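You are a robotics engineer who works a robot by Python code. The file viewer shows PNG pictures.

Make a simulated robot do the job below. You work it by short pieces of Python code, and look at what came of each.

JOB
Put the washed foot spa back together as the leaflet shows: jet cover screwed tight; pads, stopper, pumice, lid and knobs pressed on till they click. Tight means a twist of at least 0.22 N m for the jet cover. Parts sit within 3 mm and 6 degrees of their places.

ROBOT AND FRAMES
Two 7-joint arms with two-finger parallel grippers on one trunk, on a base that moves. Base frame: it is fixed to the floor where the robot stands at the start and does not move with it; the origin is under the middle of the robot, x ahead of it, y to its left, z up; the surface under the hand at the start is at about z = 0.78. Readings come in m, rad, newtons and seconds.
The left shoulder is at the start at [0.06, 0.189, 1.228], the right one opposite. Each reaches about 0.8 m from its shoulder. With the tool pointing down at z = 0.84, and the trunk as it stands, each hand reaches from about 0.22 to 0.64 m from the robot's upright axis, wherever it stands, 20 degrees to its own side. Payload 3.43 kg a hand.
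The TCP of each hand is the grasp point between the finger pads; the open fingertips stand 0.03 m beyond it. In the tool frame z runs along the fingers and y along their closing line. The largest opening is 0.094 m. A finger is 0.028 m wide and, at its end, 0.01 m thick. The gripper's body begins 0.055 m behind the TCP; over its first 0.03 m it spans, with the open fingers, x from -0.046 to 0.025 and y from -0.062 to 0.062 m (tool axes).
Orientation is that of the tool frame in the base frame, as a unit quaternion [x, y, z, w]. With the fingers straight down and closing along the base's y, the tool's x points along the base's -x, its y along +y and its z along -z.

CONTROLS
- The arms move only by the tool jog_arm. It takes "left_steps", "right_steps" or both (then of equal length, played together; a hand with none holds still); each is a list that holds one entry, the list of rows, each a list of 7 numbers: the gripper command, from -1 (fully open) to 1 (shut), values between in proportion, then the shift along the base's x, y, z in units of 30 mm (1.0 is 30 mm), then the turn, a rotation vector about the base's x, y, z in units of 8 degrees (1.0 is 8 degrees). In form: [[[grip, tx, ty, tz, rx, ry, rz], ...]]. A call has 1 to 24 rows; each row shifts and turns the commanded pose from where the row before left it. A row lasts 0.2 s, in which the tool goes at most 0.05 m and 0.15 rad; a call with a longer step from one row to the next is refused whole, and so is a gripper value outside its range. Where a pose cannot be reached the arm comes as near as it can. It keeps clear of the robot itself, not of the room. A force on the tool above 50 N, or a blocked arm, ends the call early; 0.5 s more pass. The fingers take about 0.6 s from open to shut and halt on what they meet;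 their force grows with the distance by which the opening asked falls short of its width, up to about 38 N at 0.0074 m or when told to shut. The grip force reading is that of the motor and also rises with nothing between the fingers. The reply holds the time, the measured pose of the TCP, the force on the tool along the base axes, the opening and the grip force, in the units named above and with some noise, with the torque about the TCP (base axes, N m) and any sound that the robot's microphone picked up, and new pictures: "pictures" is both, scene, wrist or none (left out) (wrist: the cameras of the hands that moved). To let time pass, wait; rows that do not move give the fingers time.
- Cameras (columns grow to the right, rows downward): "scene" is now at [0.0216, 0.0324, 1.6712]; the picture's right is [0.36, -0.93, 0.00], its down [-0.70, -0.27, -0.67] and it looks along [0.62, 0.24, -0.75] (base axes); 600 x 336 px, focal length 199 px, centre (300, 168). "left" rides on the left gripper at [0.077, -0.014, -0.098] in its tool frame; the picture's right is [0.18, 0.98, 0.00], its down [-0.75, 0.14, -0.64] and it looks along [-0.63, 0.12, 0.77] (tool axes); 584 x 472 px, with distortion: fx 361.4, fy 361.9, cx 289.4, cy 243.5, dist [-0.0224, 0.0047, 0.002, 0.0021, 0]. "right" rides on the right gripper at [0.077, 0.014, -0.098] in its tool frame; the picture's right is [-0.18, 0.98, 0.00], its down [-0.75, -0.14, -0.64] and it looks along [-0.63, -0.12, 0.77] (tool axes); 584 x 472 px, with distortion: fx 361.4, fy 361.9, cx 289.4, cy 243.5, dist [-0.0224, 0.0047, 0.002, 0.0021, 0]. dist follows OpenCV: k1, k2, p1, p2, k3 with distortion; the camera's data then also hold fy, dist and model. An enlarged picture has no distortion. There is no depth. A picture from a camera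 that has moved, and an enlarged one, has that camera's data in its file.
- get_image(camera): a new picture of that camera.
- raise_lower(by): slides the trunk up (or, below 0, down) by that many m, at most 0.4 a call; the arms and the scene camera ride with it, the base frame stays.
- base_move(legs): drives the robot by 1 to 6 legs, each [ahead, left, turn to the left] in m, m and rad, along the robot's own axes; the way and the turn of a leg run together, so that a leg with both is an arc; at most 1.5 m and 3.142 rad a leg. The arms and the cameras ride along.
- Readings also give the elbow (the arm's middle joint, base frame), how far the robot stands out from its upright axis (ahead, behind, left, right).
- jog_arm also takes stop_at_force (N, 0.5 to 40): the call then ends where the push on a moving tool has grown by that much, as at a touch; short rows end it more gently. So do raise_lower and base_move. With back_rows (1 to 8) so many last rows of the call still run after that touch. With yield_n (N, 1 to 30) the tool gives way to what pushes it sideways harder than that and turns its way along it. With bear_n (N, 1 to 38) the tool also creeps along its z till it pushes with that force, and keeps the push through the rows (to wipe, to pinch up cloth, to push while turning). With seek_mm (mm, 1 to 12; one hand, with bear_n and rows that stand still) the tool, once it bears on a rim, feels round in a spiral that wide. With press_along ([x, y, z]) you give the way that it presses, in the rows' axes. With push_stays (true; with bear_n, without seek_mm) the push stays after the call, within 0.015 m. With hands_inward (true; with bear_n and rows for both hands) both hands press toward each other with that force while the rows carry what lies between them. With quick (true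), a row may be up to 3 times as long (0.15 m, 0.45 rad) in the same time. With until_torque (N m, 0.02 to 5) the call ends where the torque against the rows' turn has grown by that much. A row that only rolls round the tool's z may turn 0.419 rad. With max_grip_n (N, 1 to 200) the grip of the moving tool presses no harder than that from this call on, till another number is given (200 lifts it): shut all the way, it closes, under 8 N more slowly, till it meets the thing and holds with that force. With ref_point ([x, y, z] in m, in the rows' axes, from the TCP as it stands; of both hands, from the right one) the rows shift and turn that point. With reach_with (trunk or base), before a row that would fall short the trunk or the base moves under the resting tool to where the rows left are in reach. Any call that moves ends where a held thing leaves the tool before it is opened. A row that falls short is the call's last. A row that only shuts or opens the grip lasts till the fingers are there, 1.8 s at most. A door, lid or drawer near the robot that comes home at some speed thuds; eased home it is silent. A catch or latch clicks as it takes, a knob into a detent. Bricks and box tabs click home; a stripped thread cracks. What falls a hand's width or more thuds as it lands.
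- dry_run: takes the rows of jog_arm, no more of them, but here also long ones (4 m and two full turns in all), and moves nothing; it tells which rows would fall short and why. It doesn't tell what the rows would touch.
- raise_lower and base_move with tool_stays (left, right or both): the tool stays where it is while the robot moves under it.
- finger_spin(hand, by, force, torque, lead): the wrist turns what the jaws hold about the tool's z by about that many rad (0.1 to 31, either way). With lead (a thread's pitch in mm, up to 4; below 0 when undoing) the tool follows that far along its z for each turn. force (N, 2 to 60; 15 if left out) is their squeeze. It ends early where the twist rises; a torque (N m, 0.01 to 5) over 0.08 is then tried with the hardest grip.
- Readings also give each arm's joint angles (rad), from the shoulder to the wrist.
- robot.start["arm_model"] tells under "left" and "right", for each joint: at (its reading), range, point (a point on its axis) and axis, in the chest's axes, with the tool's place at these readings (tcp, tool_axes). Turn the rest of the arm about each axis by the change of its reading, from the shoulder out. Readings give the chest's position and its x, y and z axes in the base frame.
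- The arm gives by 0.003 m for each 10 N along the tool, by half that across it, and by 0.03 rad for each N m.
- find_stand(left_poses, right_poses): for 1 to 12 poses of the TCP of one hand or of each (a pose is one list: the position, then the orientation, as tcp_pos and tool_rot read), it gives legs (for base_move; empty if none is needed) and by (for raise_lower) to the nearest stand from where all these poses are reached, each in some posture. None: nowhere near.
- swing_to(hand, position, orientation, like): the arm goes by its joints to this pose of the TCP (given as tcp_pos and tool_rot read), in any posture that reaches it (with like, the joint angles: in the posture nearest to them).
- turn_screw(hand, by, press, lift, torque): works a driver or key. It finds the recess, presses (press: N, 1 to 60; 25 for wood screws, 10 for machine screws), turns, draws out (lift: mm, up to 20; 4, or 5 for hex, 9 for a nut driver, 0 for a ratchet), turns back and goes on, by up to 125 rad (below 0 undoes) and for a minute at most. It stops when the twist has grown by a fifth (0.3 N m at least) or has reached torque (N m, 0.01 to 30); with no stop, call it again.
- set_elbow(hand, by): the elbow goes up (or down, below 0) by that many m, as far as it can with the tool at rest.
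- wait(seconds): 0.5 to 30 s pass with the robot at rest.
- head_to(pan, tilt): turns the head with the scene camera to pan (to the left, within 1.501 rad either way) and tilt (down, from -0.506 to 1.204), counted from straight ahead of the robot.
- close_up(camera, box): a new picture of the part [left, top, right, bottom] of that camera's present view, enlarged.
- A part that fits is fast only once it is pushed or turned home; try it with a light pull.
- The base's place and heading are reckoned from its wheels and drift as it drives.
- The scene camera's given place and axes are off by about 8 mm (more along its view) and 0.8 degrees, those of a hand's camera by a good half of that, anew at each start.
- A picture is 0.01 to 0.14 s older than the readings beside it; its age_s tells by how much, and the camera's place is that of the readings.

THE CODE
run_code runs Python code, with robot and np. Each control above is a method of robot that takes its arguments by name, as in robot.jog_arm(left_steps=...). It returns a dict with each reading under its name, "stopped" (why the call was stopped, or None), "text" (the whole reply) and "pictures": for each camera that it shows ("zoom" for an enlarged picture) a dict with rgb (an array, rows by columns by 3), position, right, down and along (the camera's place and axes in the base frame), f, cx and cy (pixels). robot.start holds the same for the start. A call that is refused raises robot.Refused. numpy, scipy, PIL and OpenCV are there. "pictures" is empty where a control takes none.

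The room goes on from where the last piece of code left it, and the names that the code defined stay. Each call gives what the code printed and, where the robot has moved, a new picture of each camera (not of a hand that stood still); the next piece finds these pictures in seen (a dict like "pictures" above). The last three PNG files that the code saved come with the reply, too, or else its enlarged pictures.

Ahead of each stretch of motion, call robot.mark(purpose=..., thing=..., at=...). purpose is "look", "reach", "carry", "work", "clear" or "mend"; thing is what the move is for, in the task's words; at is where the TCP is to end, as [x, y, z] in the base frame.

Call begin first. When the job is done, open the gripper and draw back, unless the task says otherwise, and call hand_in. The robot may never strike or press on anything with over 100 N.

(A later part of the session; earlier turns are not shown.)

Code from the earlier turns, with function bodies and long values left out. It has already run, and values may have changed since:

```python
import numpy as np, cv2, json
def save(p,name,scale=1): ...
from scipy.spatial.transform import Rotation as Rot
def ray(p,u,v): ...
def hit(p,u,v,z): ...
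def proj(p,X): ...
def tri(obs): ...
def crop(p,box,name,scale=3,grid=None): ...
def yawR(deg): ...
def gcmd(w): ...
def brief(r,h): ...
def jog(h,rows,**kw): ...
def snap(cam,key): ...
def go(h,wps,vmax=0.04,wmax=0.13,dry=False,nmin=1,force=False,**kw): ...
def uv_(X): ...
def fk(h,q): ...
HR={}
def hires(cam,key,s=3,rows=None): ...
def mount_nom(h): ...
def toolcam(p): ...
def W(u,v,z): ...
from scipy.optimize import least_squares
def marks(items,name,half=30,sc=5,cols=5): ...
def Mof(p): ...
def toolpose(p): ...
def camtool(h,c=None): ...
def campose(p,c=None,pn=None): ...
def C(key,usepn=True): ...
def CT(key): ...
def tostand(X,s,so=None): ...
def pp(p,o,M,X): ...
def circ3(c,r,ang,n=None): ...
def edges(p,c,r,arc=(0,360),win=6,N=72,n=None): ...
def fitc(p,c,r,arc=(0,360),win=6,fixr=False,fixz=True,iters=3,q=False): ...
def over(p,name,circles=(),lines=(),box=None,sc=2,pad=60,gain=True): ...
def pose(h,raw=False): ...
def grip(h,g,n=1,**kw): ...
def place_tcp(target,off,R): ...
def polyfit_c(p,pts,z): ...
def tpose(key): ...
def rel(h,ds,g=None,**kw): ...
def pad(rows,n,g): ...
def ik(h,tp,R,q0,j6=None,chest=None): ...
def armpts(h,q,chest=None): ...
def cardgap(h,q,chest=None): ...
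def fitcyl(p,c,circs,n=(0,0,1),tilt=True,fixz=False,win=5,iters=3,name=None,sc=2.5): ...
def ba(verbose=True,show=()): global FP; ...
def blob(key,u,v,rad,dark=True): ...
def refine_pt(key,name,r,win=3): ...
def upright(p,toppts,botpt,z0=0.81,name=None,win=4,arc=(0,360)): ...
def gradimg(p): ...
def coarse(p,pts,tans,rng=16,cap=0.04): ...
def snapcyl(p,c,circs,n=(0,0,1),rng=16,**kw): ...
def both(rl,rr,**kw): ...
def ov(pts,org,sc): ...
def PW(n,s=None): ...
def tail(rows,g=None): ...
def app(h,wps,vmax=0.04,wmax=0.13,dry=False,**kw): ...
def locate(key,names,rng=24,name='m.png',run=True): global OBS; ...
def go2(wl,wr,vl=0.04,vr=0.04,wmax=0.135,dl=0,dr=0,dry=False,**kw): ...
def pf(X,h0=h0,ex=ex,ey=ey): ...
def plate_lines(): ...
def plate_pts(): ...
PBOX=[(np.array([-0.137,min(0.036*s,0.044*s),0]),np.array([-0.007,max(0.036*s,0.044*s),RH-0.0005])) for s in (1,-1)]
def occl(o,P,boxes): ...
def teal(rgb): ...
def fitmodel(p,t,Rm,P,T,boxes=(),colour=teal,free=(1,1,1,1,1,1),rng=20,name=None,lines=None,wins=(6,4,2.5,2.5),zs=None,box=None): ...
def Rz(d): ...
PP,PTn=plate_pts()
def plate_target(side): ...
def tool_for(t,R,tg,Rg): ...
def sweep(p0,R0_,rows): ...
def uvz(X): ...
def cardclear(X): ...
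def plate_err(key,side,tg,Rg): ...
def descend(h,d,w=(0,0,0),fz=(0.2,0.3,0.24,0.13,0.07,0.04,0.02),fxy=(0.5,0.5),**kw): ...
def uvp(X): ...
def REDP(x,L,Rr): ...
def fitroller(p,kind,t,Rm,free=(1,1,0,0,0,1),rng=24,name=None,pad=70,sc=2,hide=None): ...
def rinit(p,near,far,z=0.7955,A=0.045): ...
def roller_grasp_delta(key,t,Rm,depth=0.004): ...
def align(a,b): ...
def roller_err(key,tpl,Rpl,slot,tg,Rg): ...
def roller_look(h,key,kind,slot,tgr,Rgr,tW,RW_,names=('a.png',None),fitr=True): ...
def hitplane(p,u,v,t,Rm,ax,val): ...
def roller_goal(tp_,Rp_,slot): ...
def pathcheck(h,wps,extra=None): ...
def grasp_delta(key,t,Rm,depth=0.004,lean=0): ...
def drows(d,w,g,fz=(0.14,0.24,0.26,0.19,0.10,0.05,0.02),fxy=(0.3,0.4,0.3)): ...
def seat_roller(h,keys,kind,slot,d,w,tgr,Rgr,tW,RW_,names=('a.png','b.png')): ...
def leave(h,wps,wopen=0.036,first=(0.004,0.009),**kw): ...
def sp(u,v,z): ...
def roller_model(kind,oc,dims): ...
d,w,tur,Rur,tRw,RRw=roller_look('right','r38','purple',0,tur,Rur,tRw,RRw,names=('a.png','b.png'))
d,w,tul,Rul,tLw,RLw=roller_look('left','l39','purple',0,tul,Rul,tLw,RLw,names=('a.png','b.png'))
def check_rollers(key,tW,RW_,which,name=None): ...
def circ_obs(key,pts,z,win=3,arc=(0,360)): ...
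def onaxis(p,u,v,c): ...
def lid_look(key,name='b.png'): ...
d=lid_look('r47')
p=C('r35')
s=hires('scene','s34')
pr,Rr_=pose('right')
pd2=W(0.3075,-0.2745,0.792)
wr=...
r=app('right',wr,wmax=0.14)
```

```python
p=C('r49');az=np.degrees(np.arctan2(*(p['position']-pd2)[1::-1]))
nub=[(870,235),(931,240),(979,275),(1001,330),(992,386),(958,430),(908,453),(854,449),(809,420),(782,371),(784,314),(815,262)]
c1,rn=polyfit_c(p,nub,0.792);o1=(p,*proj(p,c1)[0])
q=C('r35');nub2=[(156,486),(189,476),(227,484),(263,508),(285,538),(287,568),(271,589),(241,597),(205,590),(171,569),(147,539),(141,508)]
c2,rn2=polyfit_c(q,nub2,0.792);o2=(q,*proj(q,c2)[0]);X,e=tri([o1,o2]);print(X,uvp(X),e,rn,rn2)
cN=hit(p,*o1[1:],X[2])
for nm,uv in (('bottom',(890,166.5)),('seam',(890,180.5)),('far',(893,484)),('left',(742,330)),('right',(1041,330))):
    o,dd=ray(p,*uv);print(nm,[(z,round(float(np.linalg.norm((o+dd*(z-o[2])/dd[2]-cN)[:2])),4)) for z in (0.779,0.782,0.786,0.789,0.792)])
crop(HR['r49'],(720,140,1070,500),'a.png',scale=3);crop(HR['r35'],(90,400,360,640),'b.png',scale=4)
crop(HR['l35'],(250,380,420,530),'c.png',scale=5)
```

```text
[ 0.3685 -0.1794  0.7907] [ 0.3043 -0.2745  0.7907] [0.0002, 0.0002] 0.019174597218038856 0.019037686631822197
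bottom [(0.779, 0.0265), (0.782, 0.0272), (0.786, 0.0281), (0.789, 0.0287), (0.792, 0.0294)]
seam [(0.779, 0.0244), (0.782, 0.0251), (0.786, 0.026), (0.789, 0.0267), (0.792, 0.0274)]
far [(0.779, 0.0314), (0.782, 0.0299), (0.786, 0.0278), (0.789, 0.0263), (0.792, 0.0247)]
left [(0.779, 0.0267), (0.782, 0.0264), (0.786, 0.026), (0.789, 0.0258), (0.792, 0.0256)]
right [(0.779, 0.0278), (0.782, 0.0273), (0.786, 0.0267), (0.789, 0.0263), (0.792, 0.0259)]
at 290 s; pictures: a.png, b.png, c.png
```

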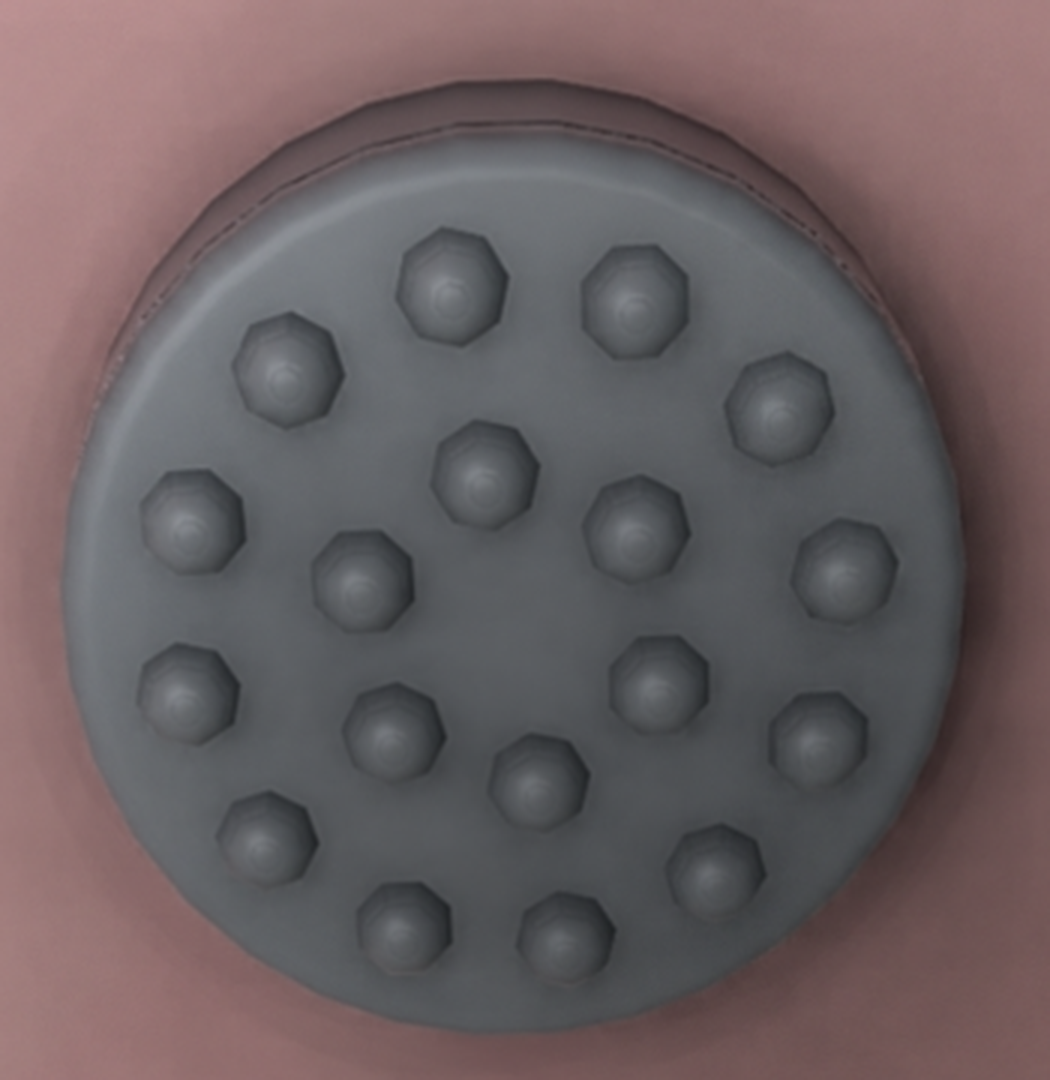

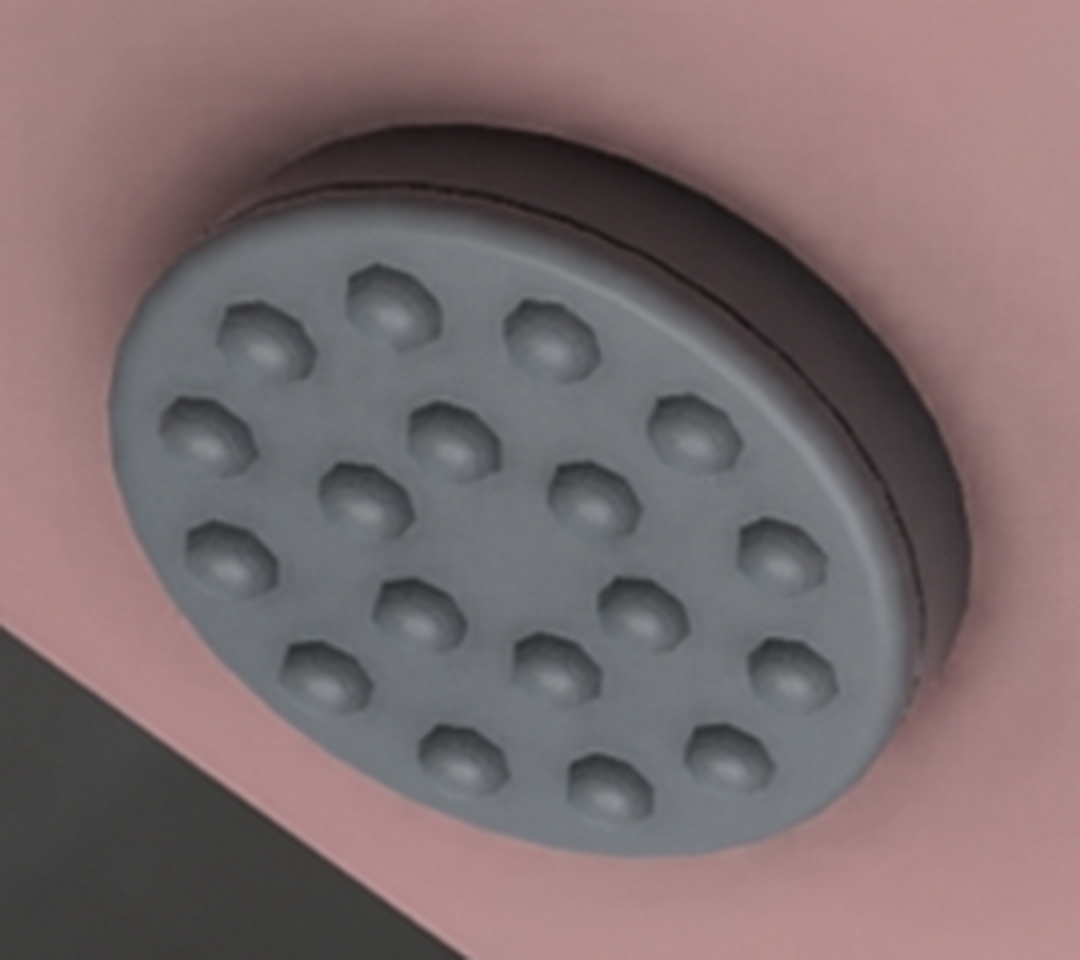

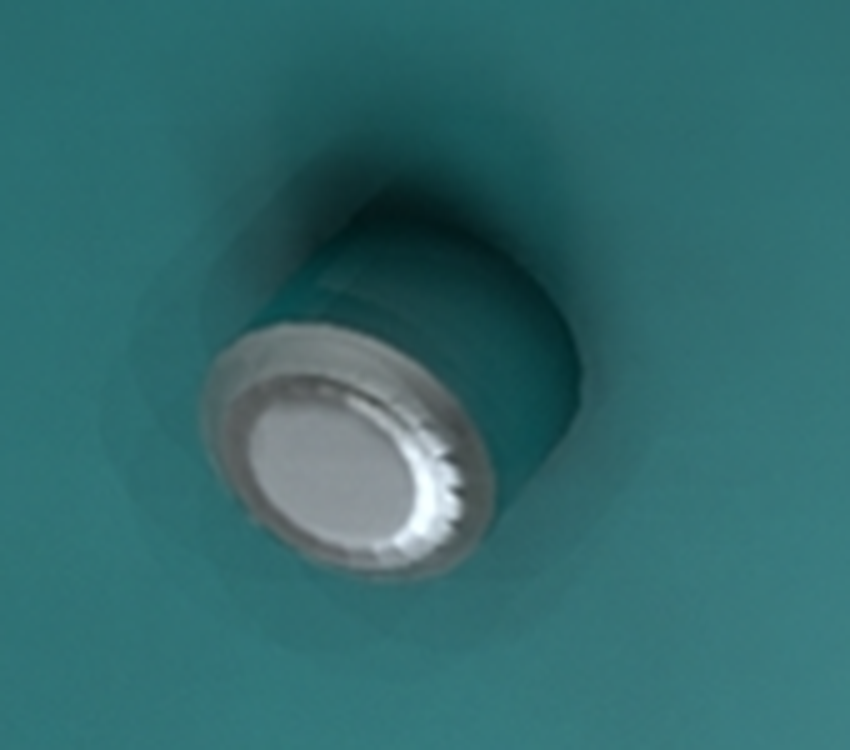

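```python
def padmodel(az,s=1):
    """circles about the pad's bottom centre; s=+1 world (z up), -1 tool frame (z down)"""
    return [(0.026,0,(az-50,az+50)),(0.026,s*0.008,(az-50,az+50)),(0.0255,s*0.0112,(az+140,az+220))]
cp,_=snapcyl(C('r49'),cN-[0,0,0.0124],padmodel(az),rng=4,tilt=False,fixz=True,name='a.png');print(cp,cN)
tp,R=tpose('r49');G=cp+[0,0,0.0327];dr=G-tp;wr_=np.degrees(Rot.from_matrix(yawR(70).as_matrix()@R.T).as_rotvec());print(dr,wr_)
r=jog('right',drows(dr,wr_,gcmd(0.066),(0.14,0.24,0.26,0.18,0.10,0.05,0.02,0.01)))
hires('right','r50');tp,R=tpose('r50')
ct,_=snapcyl(CT('r50'),R.T@(cp-tp),padmodel(0,-1),rng=14,tilt=False,name='b.png');print(R.T@(cp-tp))
```

```text
coarse 1 4 0.038
cyl [ 0.3688 -0.1789  0.7783] tilt deg [0. 0.] inl 0.96 72
a.png box [682, 112, 1097, 544] sc 2.50
[ 0.3688 -0.1789  0.7783] [ 0.3686 -0.1795  0.7907]
[-0.0039  0.0003 -0.0702] [-0.0768 -0.2198  0.4156]
[291.4] right p=[ 0.3673 -0.1795  0.8107] ypr=[70.2 -0.1 -0.2] F=[-0.2, -0.5, -0.1] T=[-0.04, -0.01, 0.0] w=0.0663 ff=0.0 stop=None right joints allow a turn about the tool's z of: [6.283, -3.84]
coarse 2 8 0.037
cyl [ 0.001  -0.0012  0.031 ] tilt deg [0. 0.] inl 1.00 72
b.png box [598, 275, 1131, 792] sc 2.13
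[ 0.0012 -0.0015  0.0329]
at 291 s; pictures: scene, right, a.png, b.png
```

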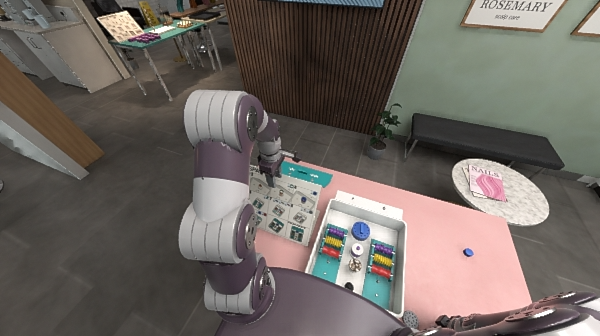

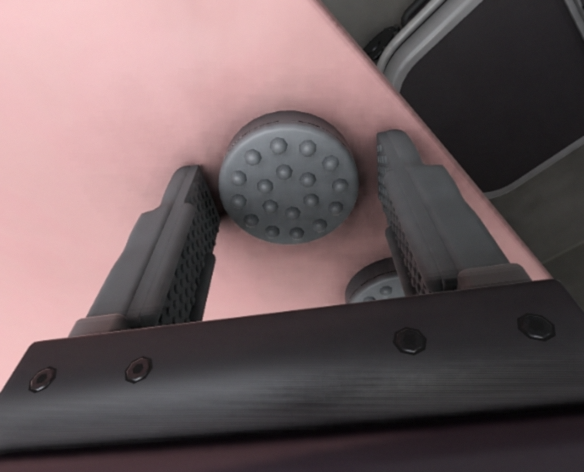

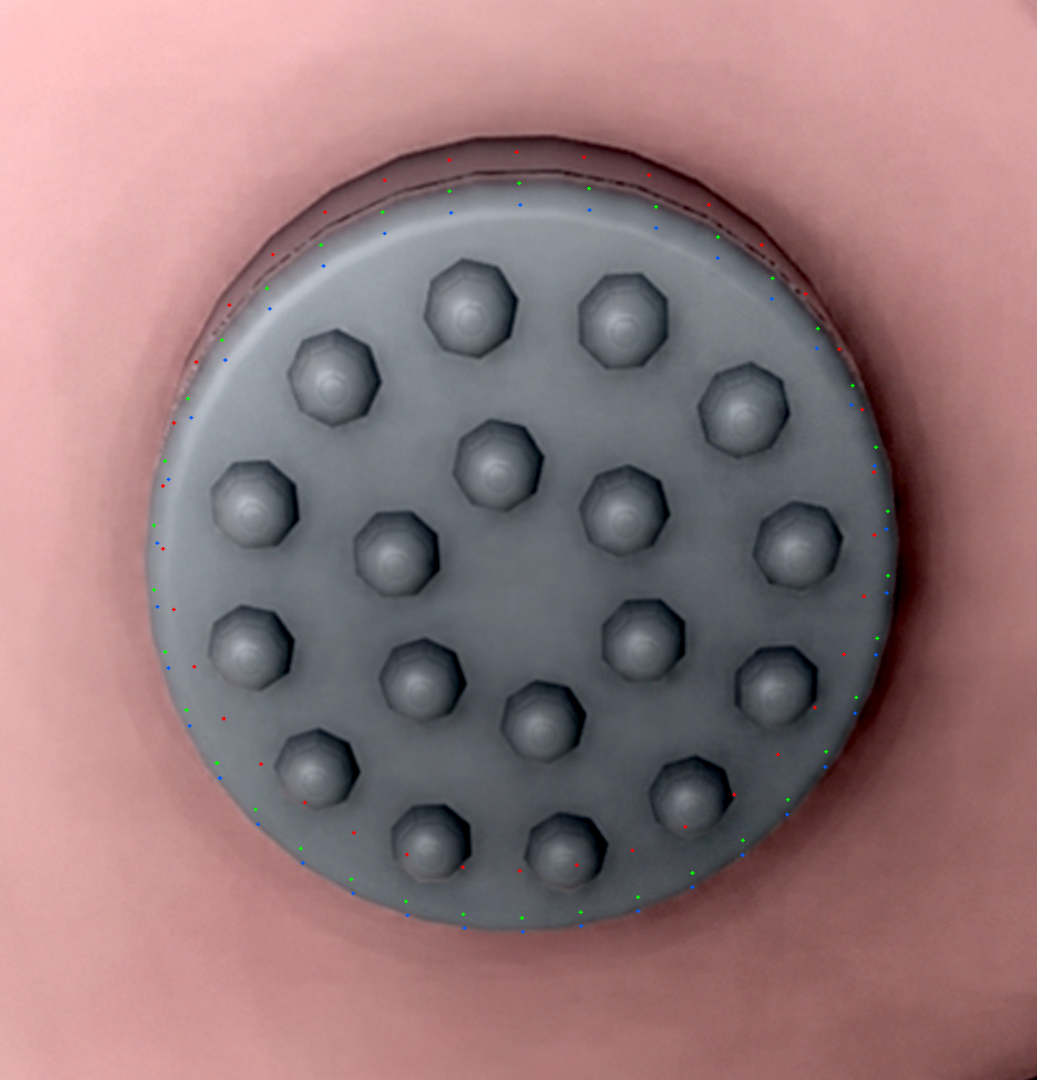

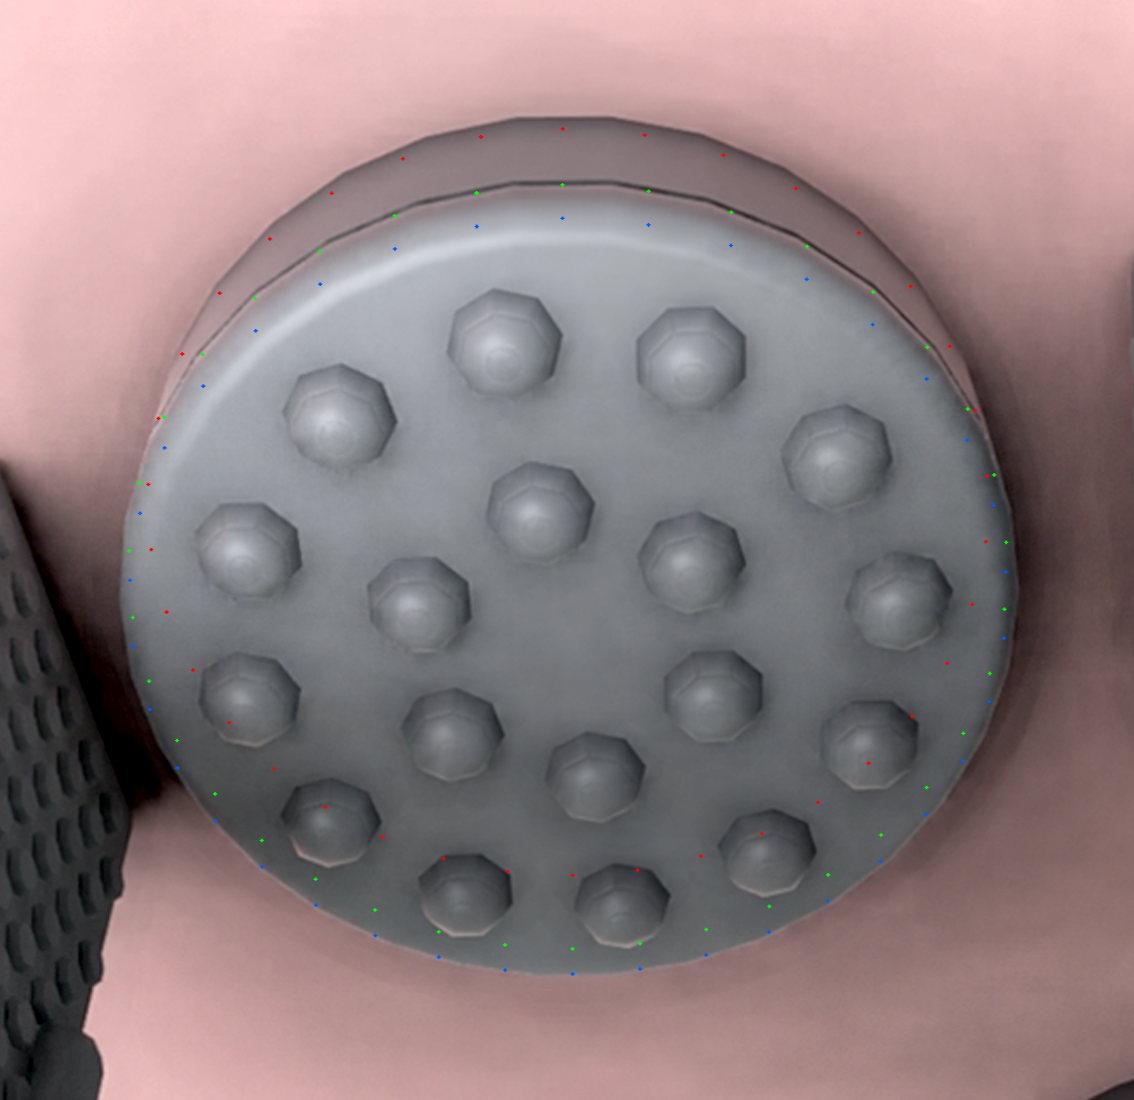

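```python
pinL=tLw+RLw@np.array([-0.2,0,0.0]);print(uvp(pinL))
robot.mark(purpose='carry',thing='first pad',at=list(map(float,pinL+[0,0,0.032])))
r=grip('right',1.0,n=2,max_grip_n=30)
hires('right','r51')
def padfit(key,R_,c0,name=None):
    p=CT(key);o=p['position']
    # silhouettes: near foot, seam, far/side top edge
    c=np.array(c0,float);hs,ht=0.009,0.011
    for it in range(3):
        E=[edges(p,c+[0,0,-h],R_-k,a,6 if it==0 else 3,N=40) for h,k,a in ((0,0,(-45,45)),(hs,0,(-40,40)),(ht,0.0003,(130,230)))]
        D=[np.array([ray(p,*e)[1] for e in Ei]) for Ei in E]
        def res(x):
            out=[]
            for ds,h,k in zip(D,(0,x[3],x[4]),(0,0,0.0003)):
                X=o+ds*((x[2]-h-o[2])/ds[:,2])[:,None];out.append((np.linalg.norm(X[:,:2]-x[:2],axis=1)-(R_-k))*1000)
            return np.r_[np.concatenate(out),(x[4]-0.0112)*2000]
        s=least_squares(res,np.r_[c,hs,ht],loss='soft_l1',f_scale=0.15,x_scale=1e-3);c=s.x[:3];hs,ht=s.x[3:]
    print(R_,c,hs,ht,'rms %.3f'%np.sqrt((s.fun**2).mean()))
    if name: over(p,name,[(c,R_),(c-[0,0,hs],R_),(c-[0,0,ht],R_-0.0003)],sc=2.2)
    return c
for R_ in (0.026,0.0265,0.027): padfit('r51',R_,[0.001,0,0.0325],name='a.png' if R_==0.0265 else None)
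for k in ('r49','r50'):
    tp,R=tpose(k)
    for R_ in (0.026,0.0265,0.027):
        c=padfit(k,R_,R.T@(cp-tp));print('   world',tp+R@c)
```

```text
[0.3447 0.1371 0.8063]
[292.4] right p=[ 0.3675 -0.18    0.8108] ypr=[70.2 -0.1 -0.1] F=[1.1, -0.4, -0.3] T=[-0.01, -0.01, -0.01] w=0.0505 ff=28.2 stop=None right joints allow a turn about the tool's z of: [6.283, -3.84]
0.026 [ 0.0006 -0.0003  0.034 ] 0.009756209662322842 0.011182570472702007 rms 0.113
0.0265 [ 0.0009 -0.0002  0.0315] 0.009193993819566586 0.011213664499014507 rms 0.065
a.png box [601, 269, 1144, 793] sc 2.10
0.027 [ 0.0003 -0.0004  0.0327] 0.004321040928296644 0.011189878388239226 rms 0.082
0.026 [0.0026 0.0036 0.1002] 0.013094663992406358 0.011212124088453889 rms 0.061
   world [ 0.3681 -0.1804  0.781 ]
0.0265 [0.0014 0.0034 0.1036] 0.010103016109029672 0.011203393516110792 rms 0.052
   world [ 0.3687 -0.1793  0.7776]
0.027 [0.0001 0.0032 0.107 ] 0.01012274830505243 0.011205711690337843 rms 0.065
   world [ 0.3692 -0.1781  0.7741]
0.026 [ 0.0004 -0.0014  0.035 ] 0.009675038702114563 0.01119168448154523 rms 0.086
   world [ 0.369  -0.1782  0.7762]
0.0265 [ 0.0011 -0.0016  0.032 ] 0.009304249761238594 0.011160924959882917 rms 0.137
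   world [ 0.369  -0.1789  0.7792]
0.027 [ 0.0011 -0.0012  0.0323] 0.005853141522650363 0.011187015572130329 rms 0.103
   world [ 0.3685 -0.1788  0.7788]
at 292 s; pictures: scene, right, a.png
```

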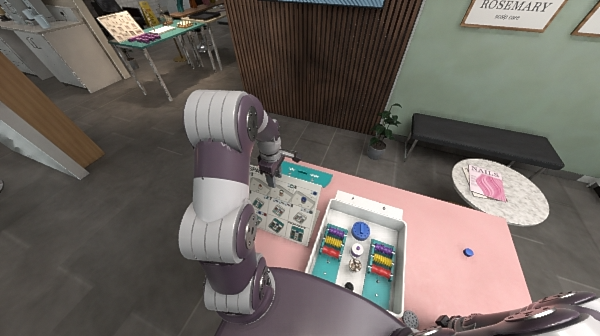

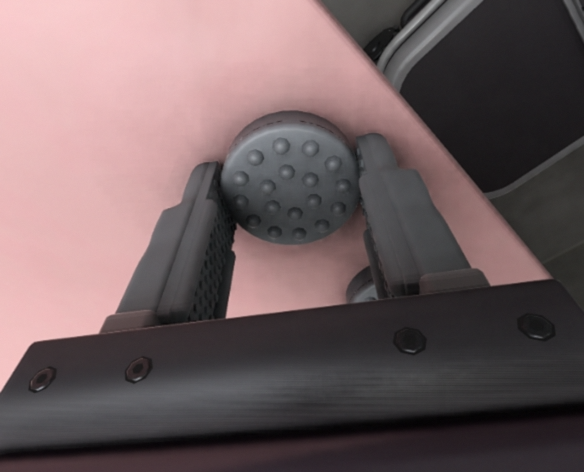

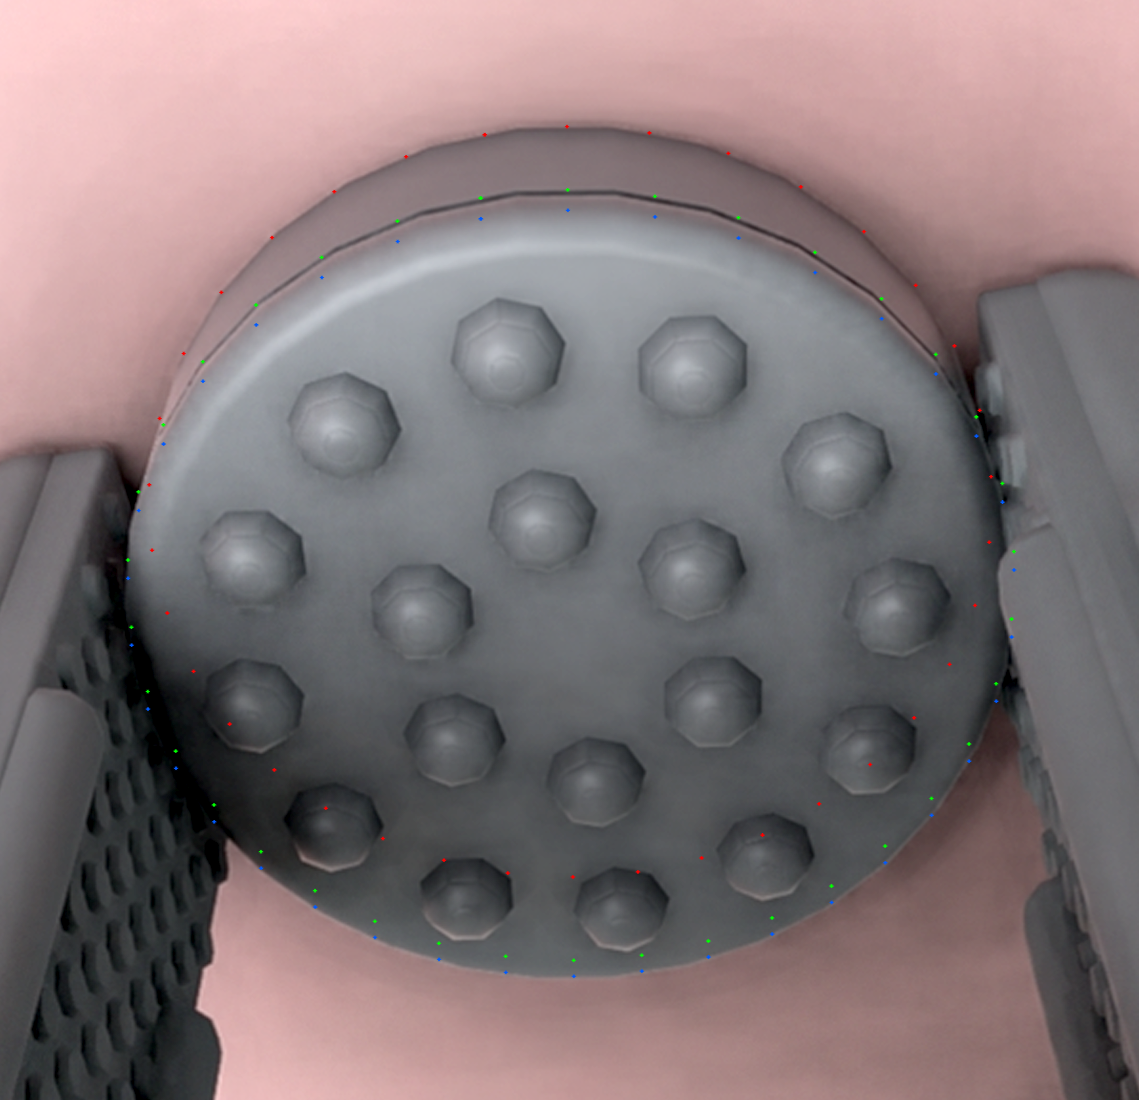

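```python
cpad=np.array([0.0011,-0.0001,0.0312]);Y6=yawR(180)
pinL=PW('pegNL')+Rz(16.2)@np.array([-0.048,0,0]);pinL[2]=0.8063;print(uvp(pinL))
TP=pinL+[0,0,0.0087+0.014]-Y6.apply(cpad)
pr,Rr_=pose('right')
wr=[(pr+[0,0,0.05],Rr_,None),(W(0.315,-0.25,0.91),yawR(82),None),(W(0.335,-0.16,0.94),yawR(108),None),(W(0.347,0.0,0.94),yawR(148),None),(W(0.347,0.125,0.93),yawR(177),None),(TP+[0,0,0.04],Y6,None),(TP,Y6,None)]
r=app('right',wr,wmax=0.135);print(r['right_joint angles'])
hires('right','r52');tp,R=tpose('r52')
tLw=PW('pegFL').copy();tLw[2]=0.8063;RLw=Rz(16.25)
tpl,Rpl=fitmodel(CT('r52'),R.T@(tLw-tp),R.T@RLw,PP,PTn,PBOX,free=(1,1,1,1,1,1),rng=30,name='a.png')
c=padfit('r52',0.0264,cpad)
```

```text
[0.3418 0.137  0.8063]
[297.3] right p=[0.2892 0.2271 0.8585] ypr=[-179.8    0.    -0.2] F=[0.7, -0.8, -0.5] T=[0.0, -0.02, -0.01] w=0.0505 ff=28.1 stop=None right joints allow a turn about the tool's z of: [6.283, -3.84]
[-0.852, 0.546, 0.974, 1.618, -0.33, -0.003, -1.667]
model t [ 0.1917 -0.0552  0.0535] ypr [ -16.18   -0.38 -180.  ] n 47 of 74 inl 0.81
0.0264 [ 0.0011 -0.0001  0.0311] 0.00938733727658637 0.011221256061583522 rms 0.081
at 297 s; pictures: scene, right, a.png
```

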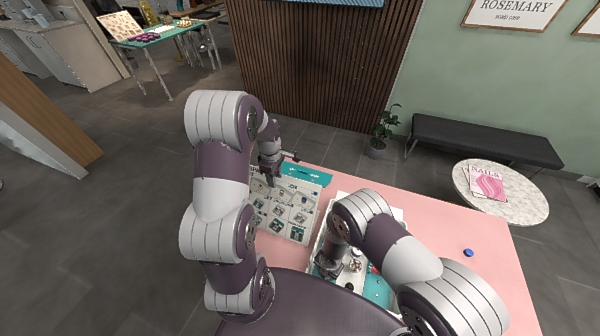

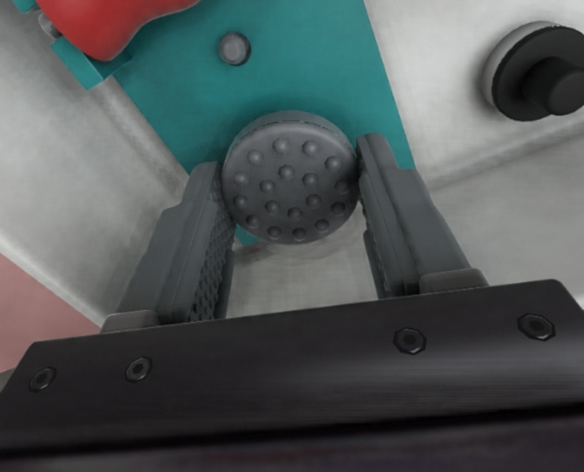

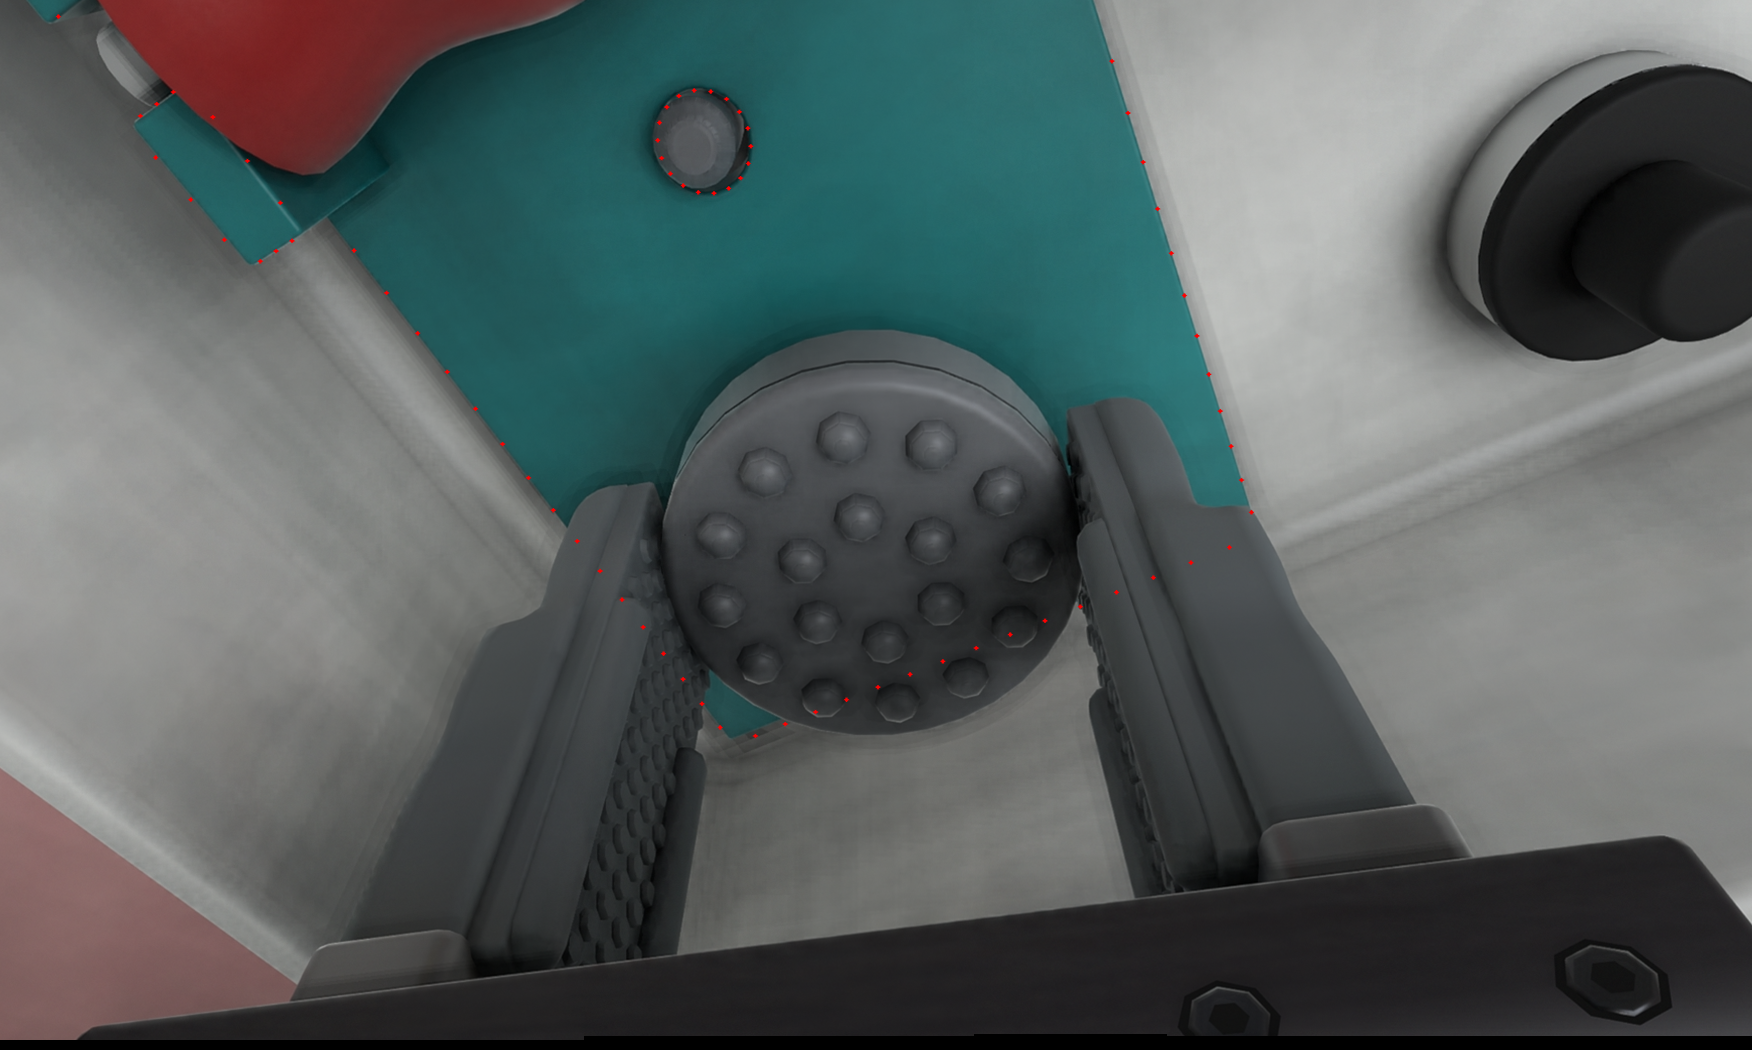

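```python
def platecam(key,tW,RW_,free=(1,1,1,1,1,1)):
    tp,R=tpose(key);p=CT(key)
    tpl,Rpl=fitmodel(p,R.T@(tW-tp),R.T@RW_,PP,PTn,PBOX,free=free,rng=30)
    q=dict(p);q['position']=Rpl.T@(p['position']-tpl)
    for k in ('right','down','along'): q[k]=Rpl.T@p[k]
    return q
ob=[];items=[]
for k,uv,(tW,RW_) in (('l21',(93.5,331),(tLw,RLw)),('l33',(398,396),(tLw,RLw)),('l35',(316.5,474.5),(tLw,RLw)),('l42',(1563,412),(tLw,RLw)),('r32',(384,492),(tRw,RRw)),('r34',(325,601.5),(tRw,RRw)),('l28',(98,334),(tRw,RRw)),('r44',(289,820),(tRw,RRw))):
    q=platecam(k,tW,RW_);c,_=fitc(q,hit(q,*uv,0.0087),0.0022,win=3,q=True);uv=proj(q,c)[0];ob.append((q,*uv));items.append((k,round(uv[0],1),round(uv[1],1)));print(k,c)
PIN,e=tri(ob);print(PIN,e);marks(items,'m.png',half=30,sc=5,cols=4)
def pad_err(key,tpl,Rpl):
    tp,R=tpose(key);d=R@(tpl+Rpl@np.array([PIN[0],PIN[1],0])-cpad);print('shift',d,uvp(d),'tool tilt',np.degrees(R[:2,2]),'plate normal in tool',np.degrees(Rpl[:2,2]));return d
d=pad_err('r52',tpl,Rpl)
```

```text
model t [0.002  0.0711 0.0773] ypr [ 89.52  -0.24 179.87] n 149 of 211 inl 0.81
l21 [-0.1993  0.0011  0.0087]
model t [-0.001   0.1174  0.0782] ypr [ 89.91  -0.2  179.48] n 189 of 233 inl 0.70
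l33 [-0.1999  0.0001  0.0087]
model t [0.0011 0.1173 0.0465] ypr [ 89.78  -0.18 179.99] n 129 of 217 inl 0.87
l35 [-0.2     0.0003  0.0087]
model t [-0.0007 -0.0169  0.1826] ypr [ -89.96   -0.17 -179.83] n 224 of 231 inl 0.80
l42 [-0.1989 -0.0004  0.0087]
model t [0.0015 0.1174 0.0762] ypr [ 90.25  -0.1  179.99] n 150 of 199 inl 0.75
r32 [-0.1994  0.0001  0.0087]
model t [-0.0004  0.1165  0.0477] ypr [ 89.94  -0.27 179.94] n 112 of 183 inl 0.86
r34 [-0.1986  0.0008  0.0087]
model t [-0.0008  0.0714  0.0774] ypr [ 90.3   -0.1  179.95] n 155 of 211 inl 0.84
l28 [-0.1994  0.0003  0.0087]
model t [-0.1112  0.0531  0.0811] ypr [102.14  -0.17 179.81] n 106 of 218 inl 0.89
r44 [-0.1999  0.0004  0.0087]
[-0.2    -0.0001  0.0077] [0.0007, 0.0003, 0.0004, 0.0003, 0.0003, 0.0006, 0.0001, 0.0005]
shift [-0.0015 -0.0006 -0.021 ] [-0.0016 -0.0002 -0.021 ] tool tilt [0.015  0.2571] plate normal in tool [ 0.3656 -0.1049]
at 297 s; pictures: m.png
```

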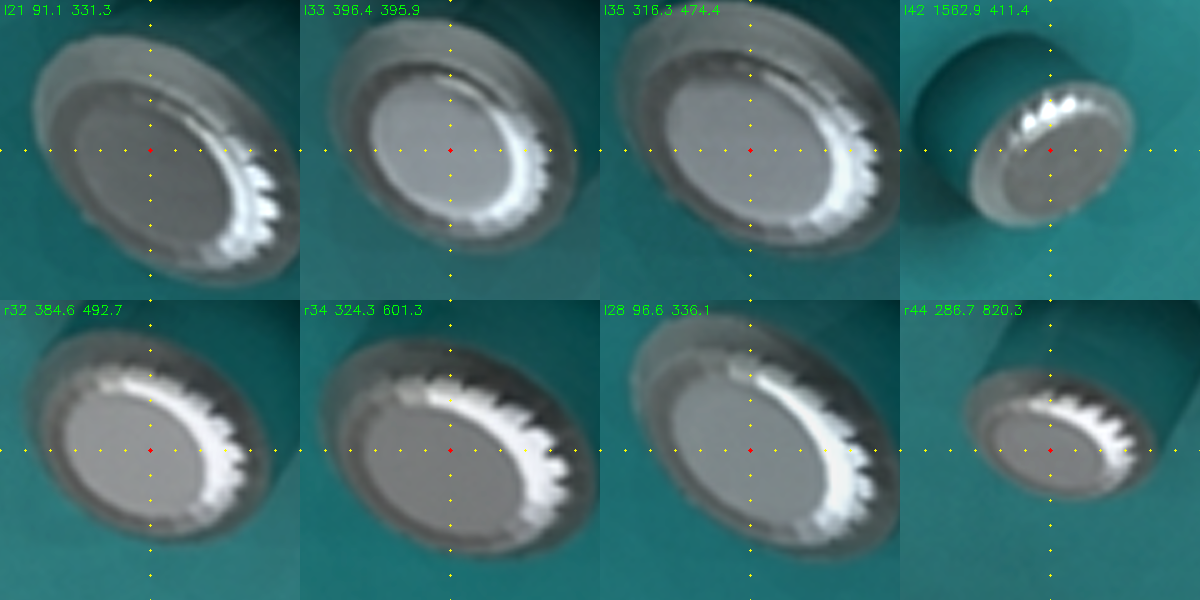

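```python
PIN=np.array([-0.2,0,0.008])
def pad_look(key,tW,RW_,name='a.png'):
    hires('right',key);tp,R=tpose(key)
    tpl,Rpl=fitmodel(CT(key),R.T@(tW-tp),R.T@RW_,PP,PTn,PBOX,free=(1,1,1,1,1,1),rng=30,name=name)
    padfit(key,0.0264,cpad);return pad_err(key,tpl,Rpl),tp+R@tpl,R@Rpl
r=rel('right',[[d[0]*0.7,d[1]*0.7,-0.003],[d[0]*0.3,d[1]*0.3,-0.004],[0,0,-0.0025],[0,0,-0.001]])
d,_,_=pad_look('r53',tLw,RLw,name='b.png')
if np.abs(d[:2]).max()<0.0016:
    robot.mark(purpose='work',thing='first pad',at=list(map(float,pose('right')[0]+d)))
    r=rel('right',[[d[0]*0.9,d[1]*0.9,-0.0006]]+[[0,0,-0.002]]*8,stop_at_force=12)
    d,_,_=pad_look('r54',tLw,RLw)
```

```text
[298.3] right p=[0.287  0.2253 0.8478] ypr=[-179.8    0.    -0.1] F=[0.0, -1.0, 0.2] T=[0.0, 0.01, 0.01] w=0.0505 ff=28.3 stop=None right joints allow a turn about the tool's z of: [6.283, -3.84]
model t [ 0.1931 -0.0572  0.0414] ypr [ -16.21    0.3  -179.76] n 48 of 73 inl 0.79
0.0264 [ 0.0011 -0.0002  0.0311] 0.009222327034351564 0.011225730459978772 rms 0.104
shift [-0.      0.0012 -0.0112] [ 0.0003  0.0012 -0.0112] tool tilt [0.0145 0.0233] plate normal in tool [-0.2173  0.3121]
[300.9] right p=[0.2874 0.2257 0.8355] ypr=[-179.8    0.    -0.1] F=[0.1, 1.7, -0.3] T=[-0.03, 0.02, 0.05] w=0.0505 ff=28.1 stop=stopped in row 9 (right hand): the force on the tool changed by as much as was asked; the commanded pose now lies on the row's line, as far along as the tool got right joints allow a turn about the tool's z of: [6.283, -3.84] | heard: snap | stopped in row 9 (right hand): the force on the tool changed by as much as was asked; the commanded pose now lies on the row's line, as far along as the tool got
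model t [ 0.1944 -0.0554  0.0286] ypr [ -16.14    0.44 -179.61] n 50 of 69 inl 0.88
0.0264 [ 0.0013 -0.0001  0.0305] 0.009801949301988435 0.01123422914928397 rms 0.064
shift [ 0.0012 -0.0003  0.001 ] [ 0.0011 -0.0007  0.001 ] tool tilt [0.0245 0.0675] plate normal in tool [-0.3146  0.4928]
at 301 s; pictures: scene, right, b.png, a.png
```

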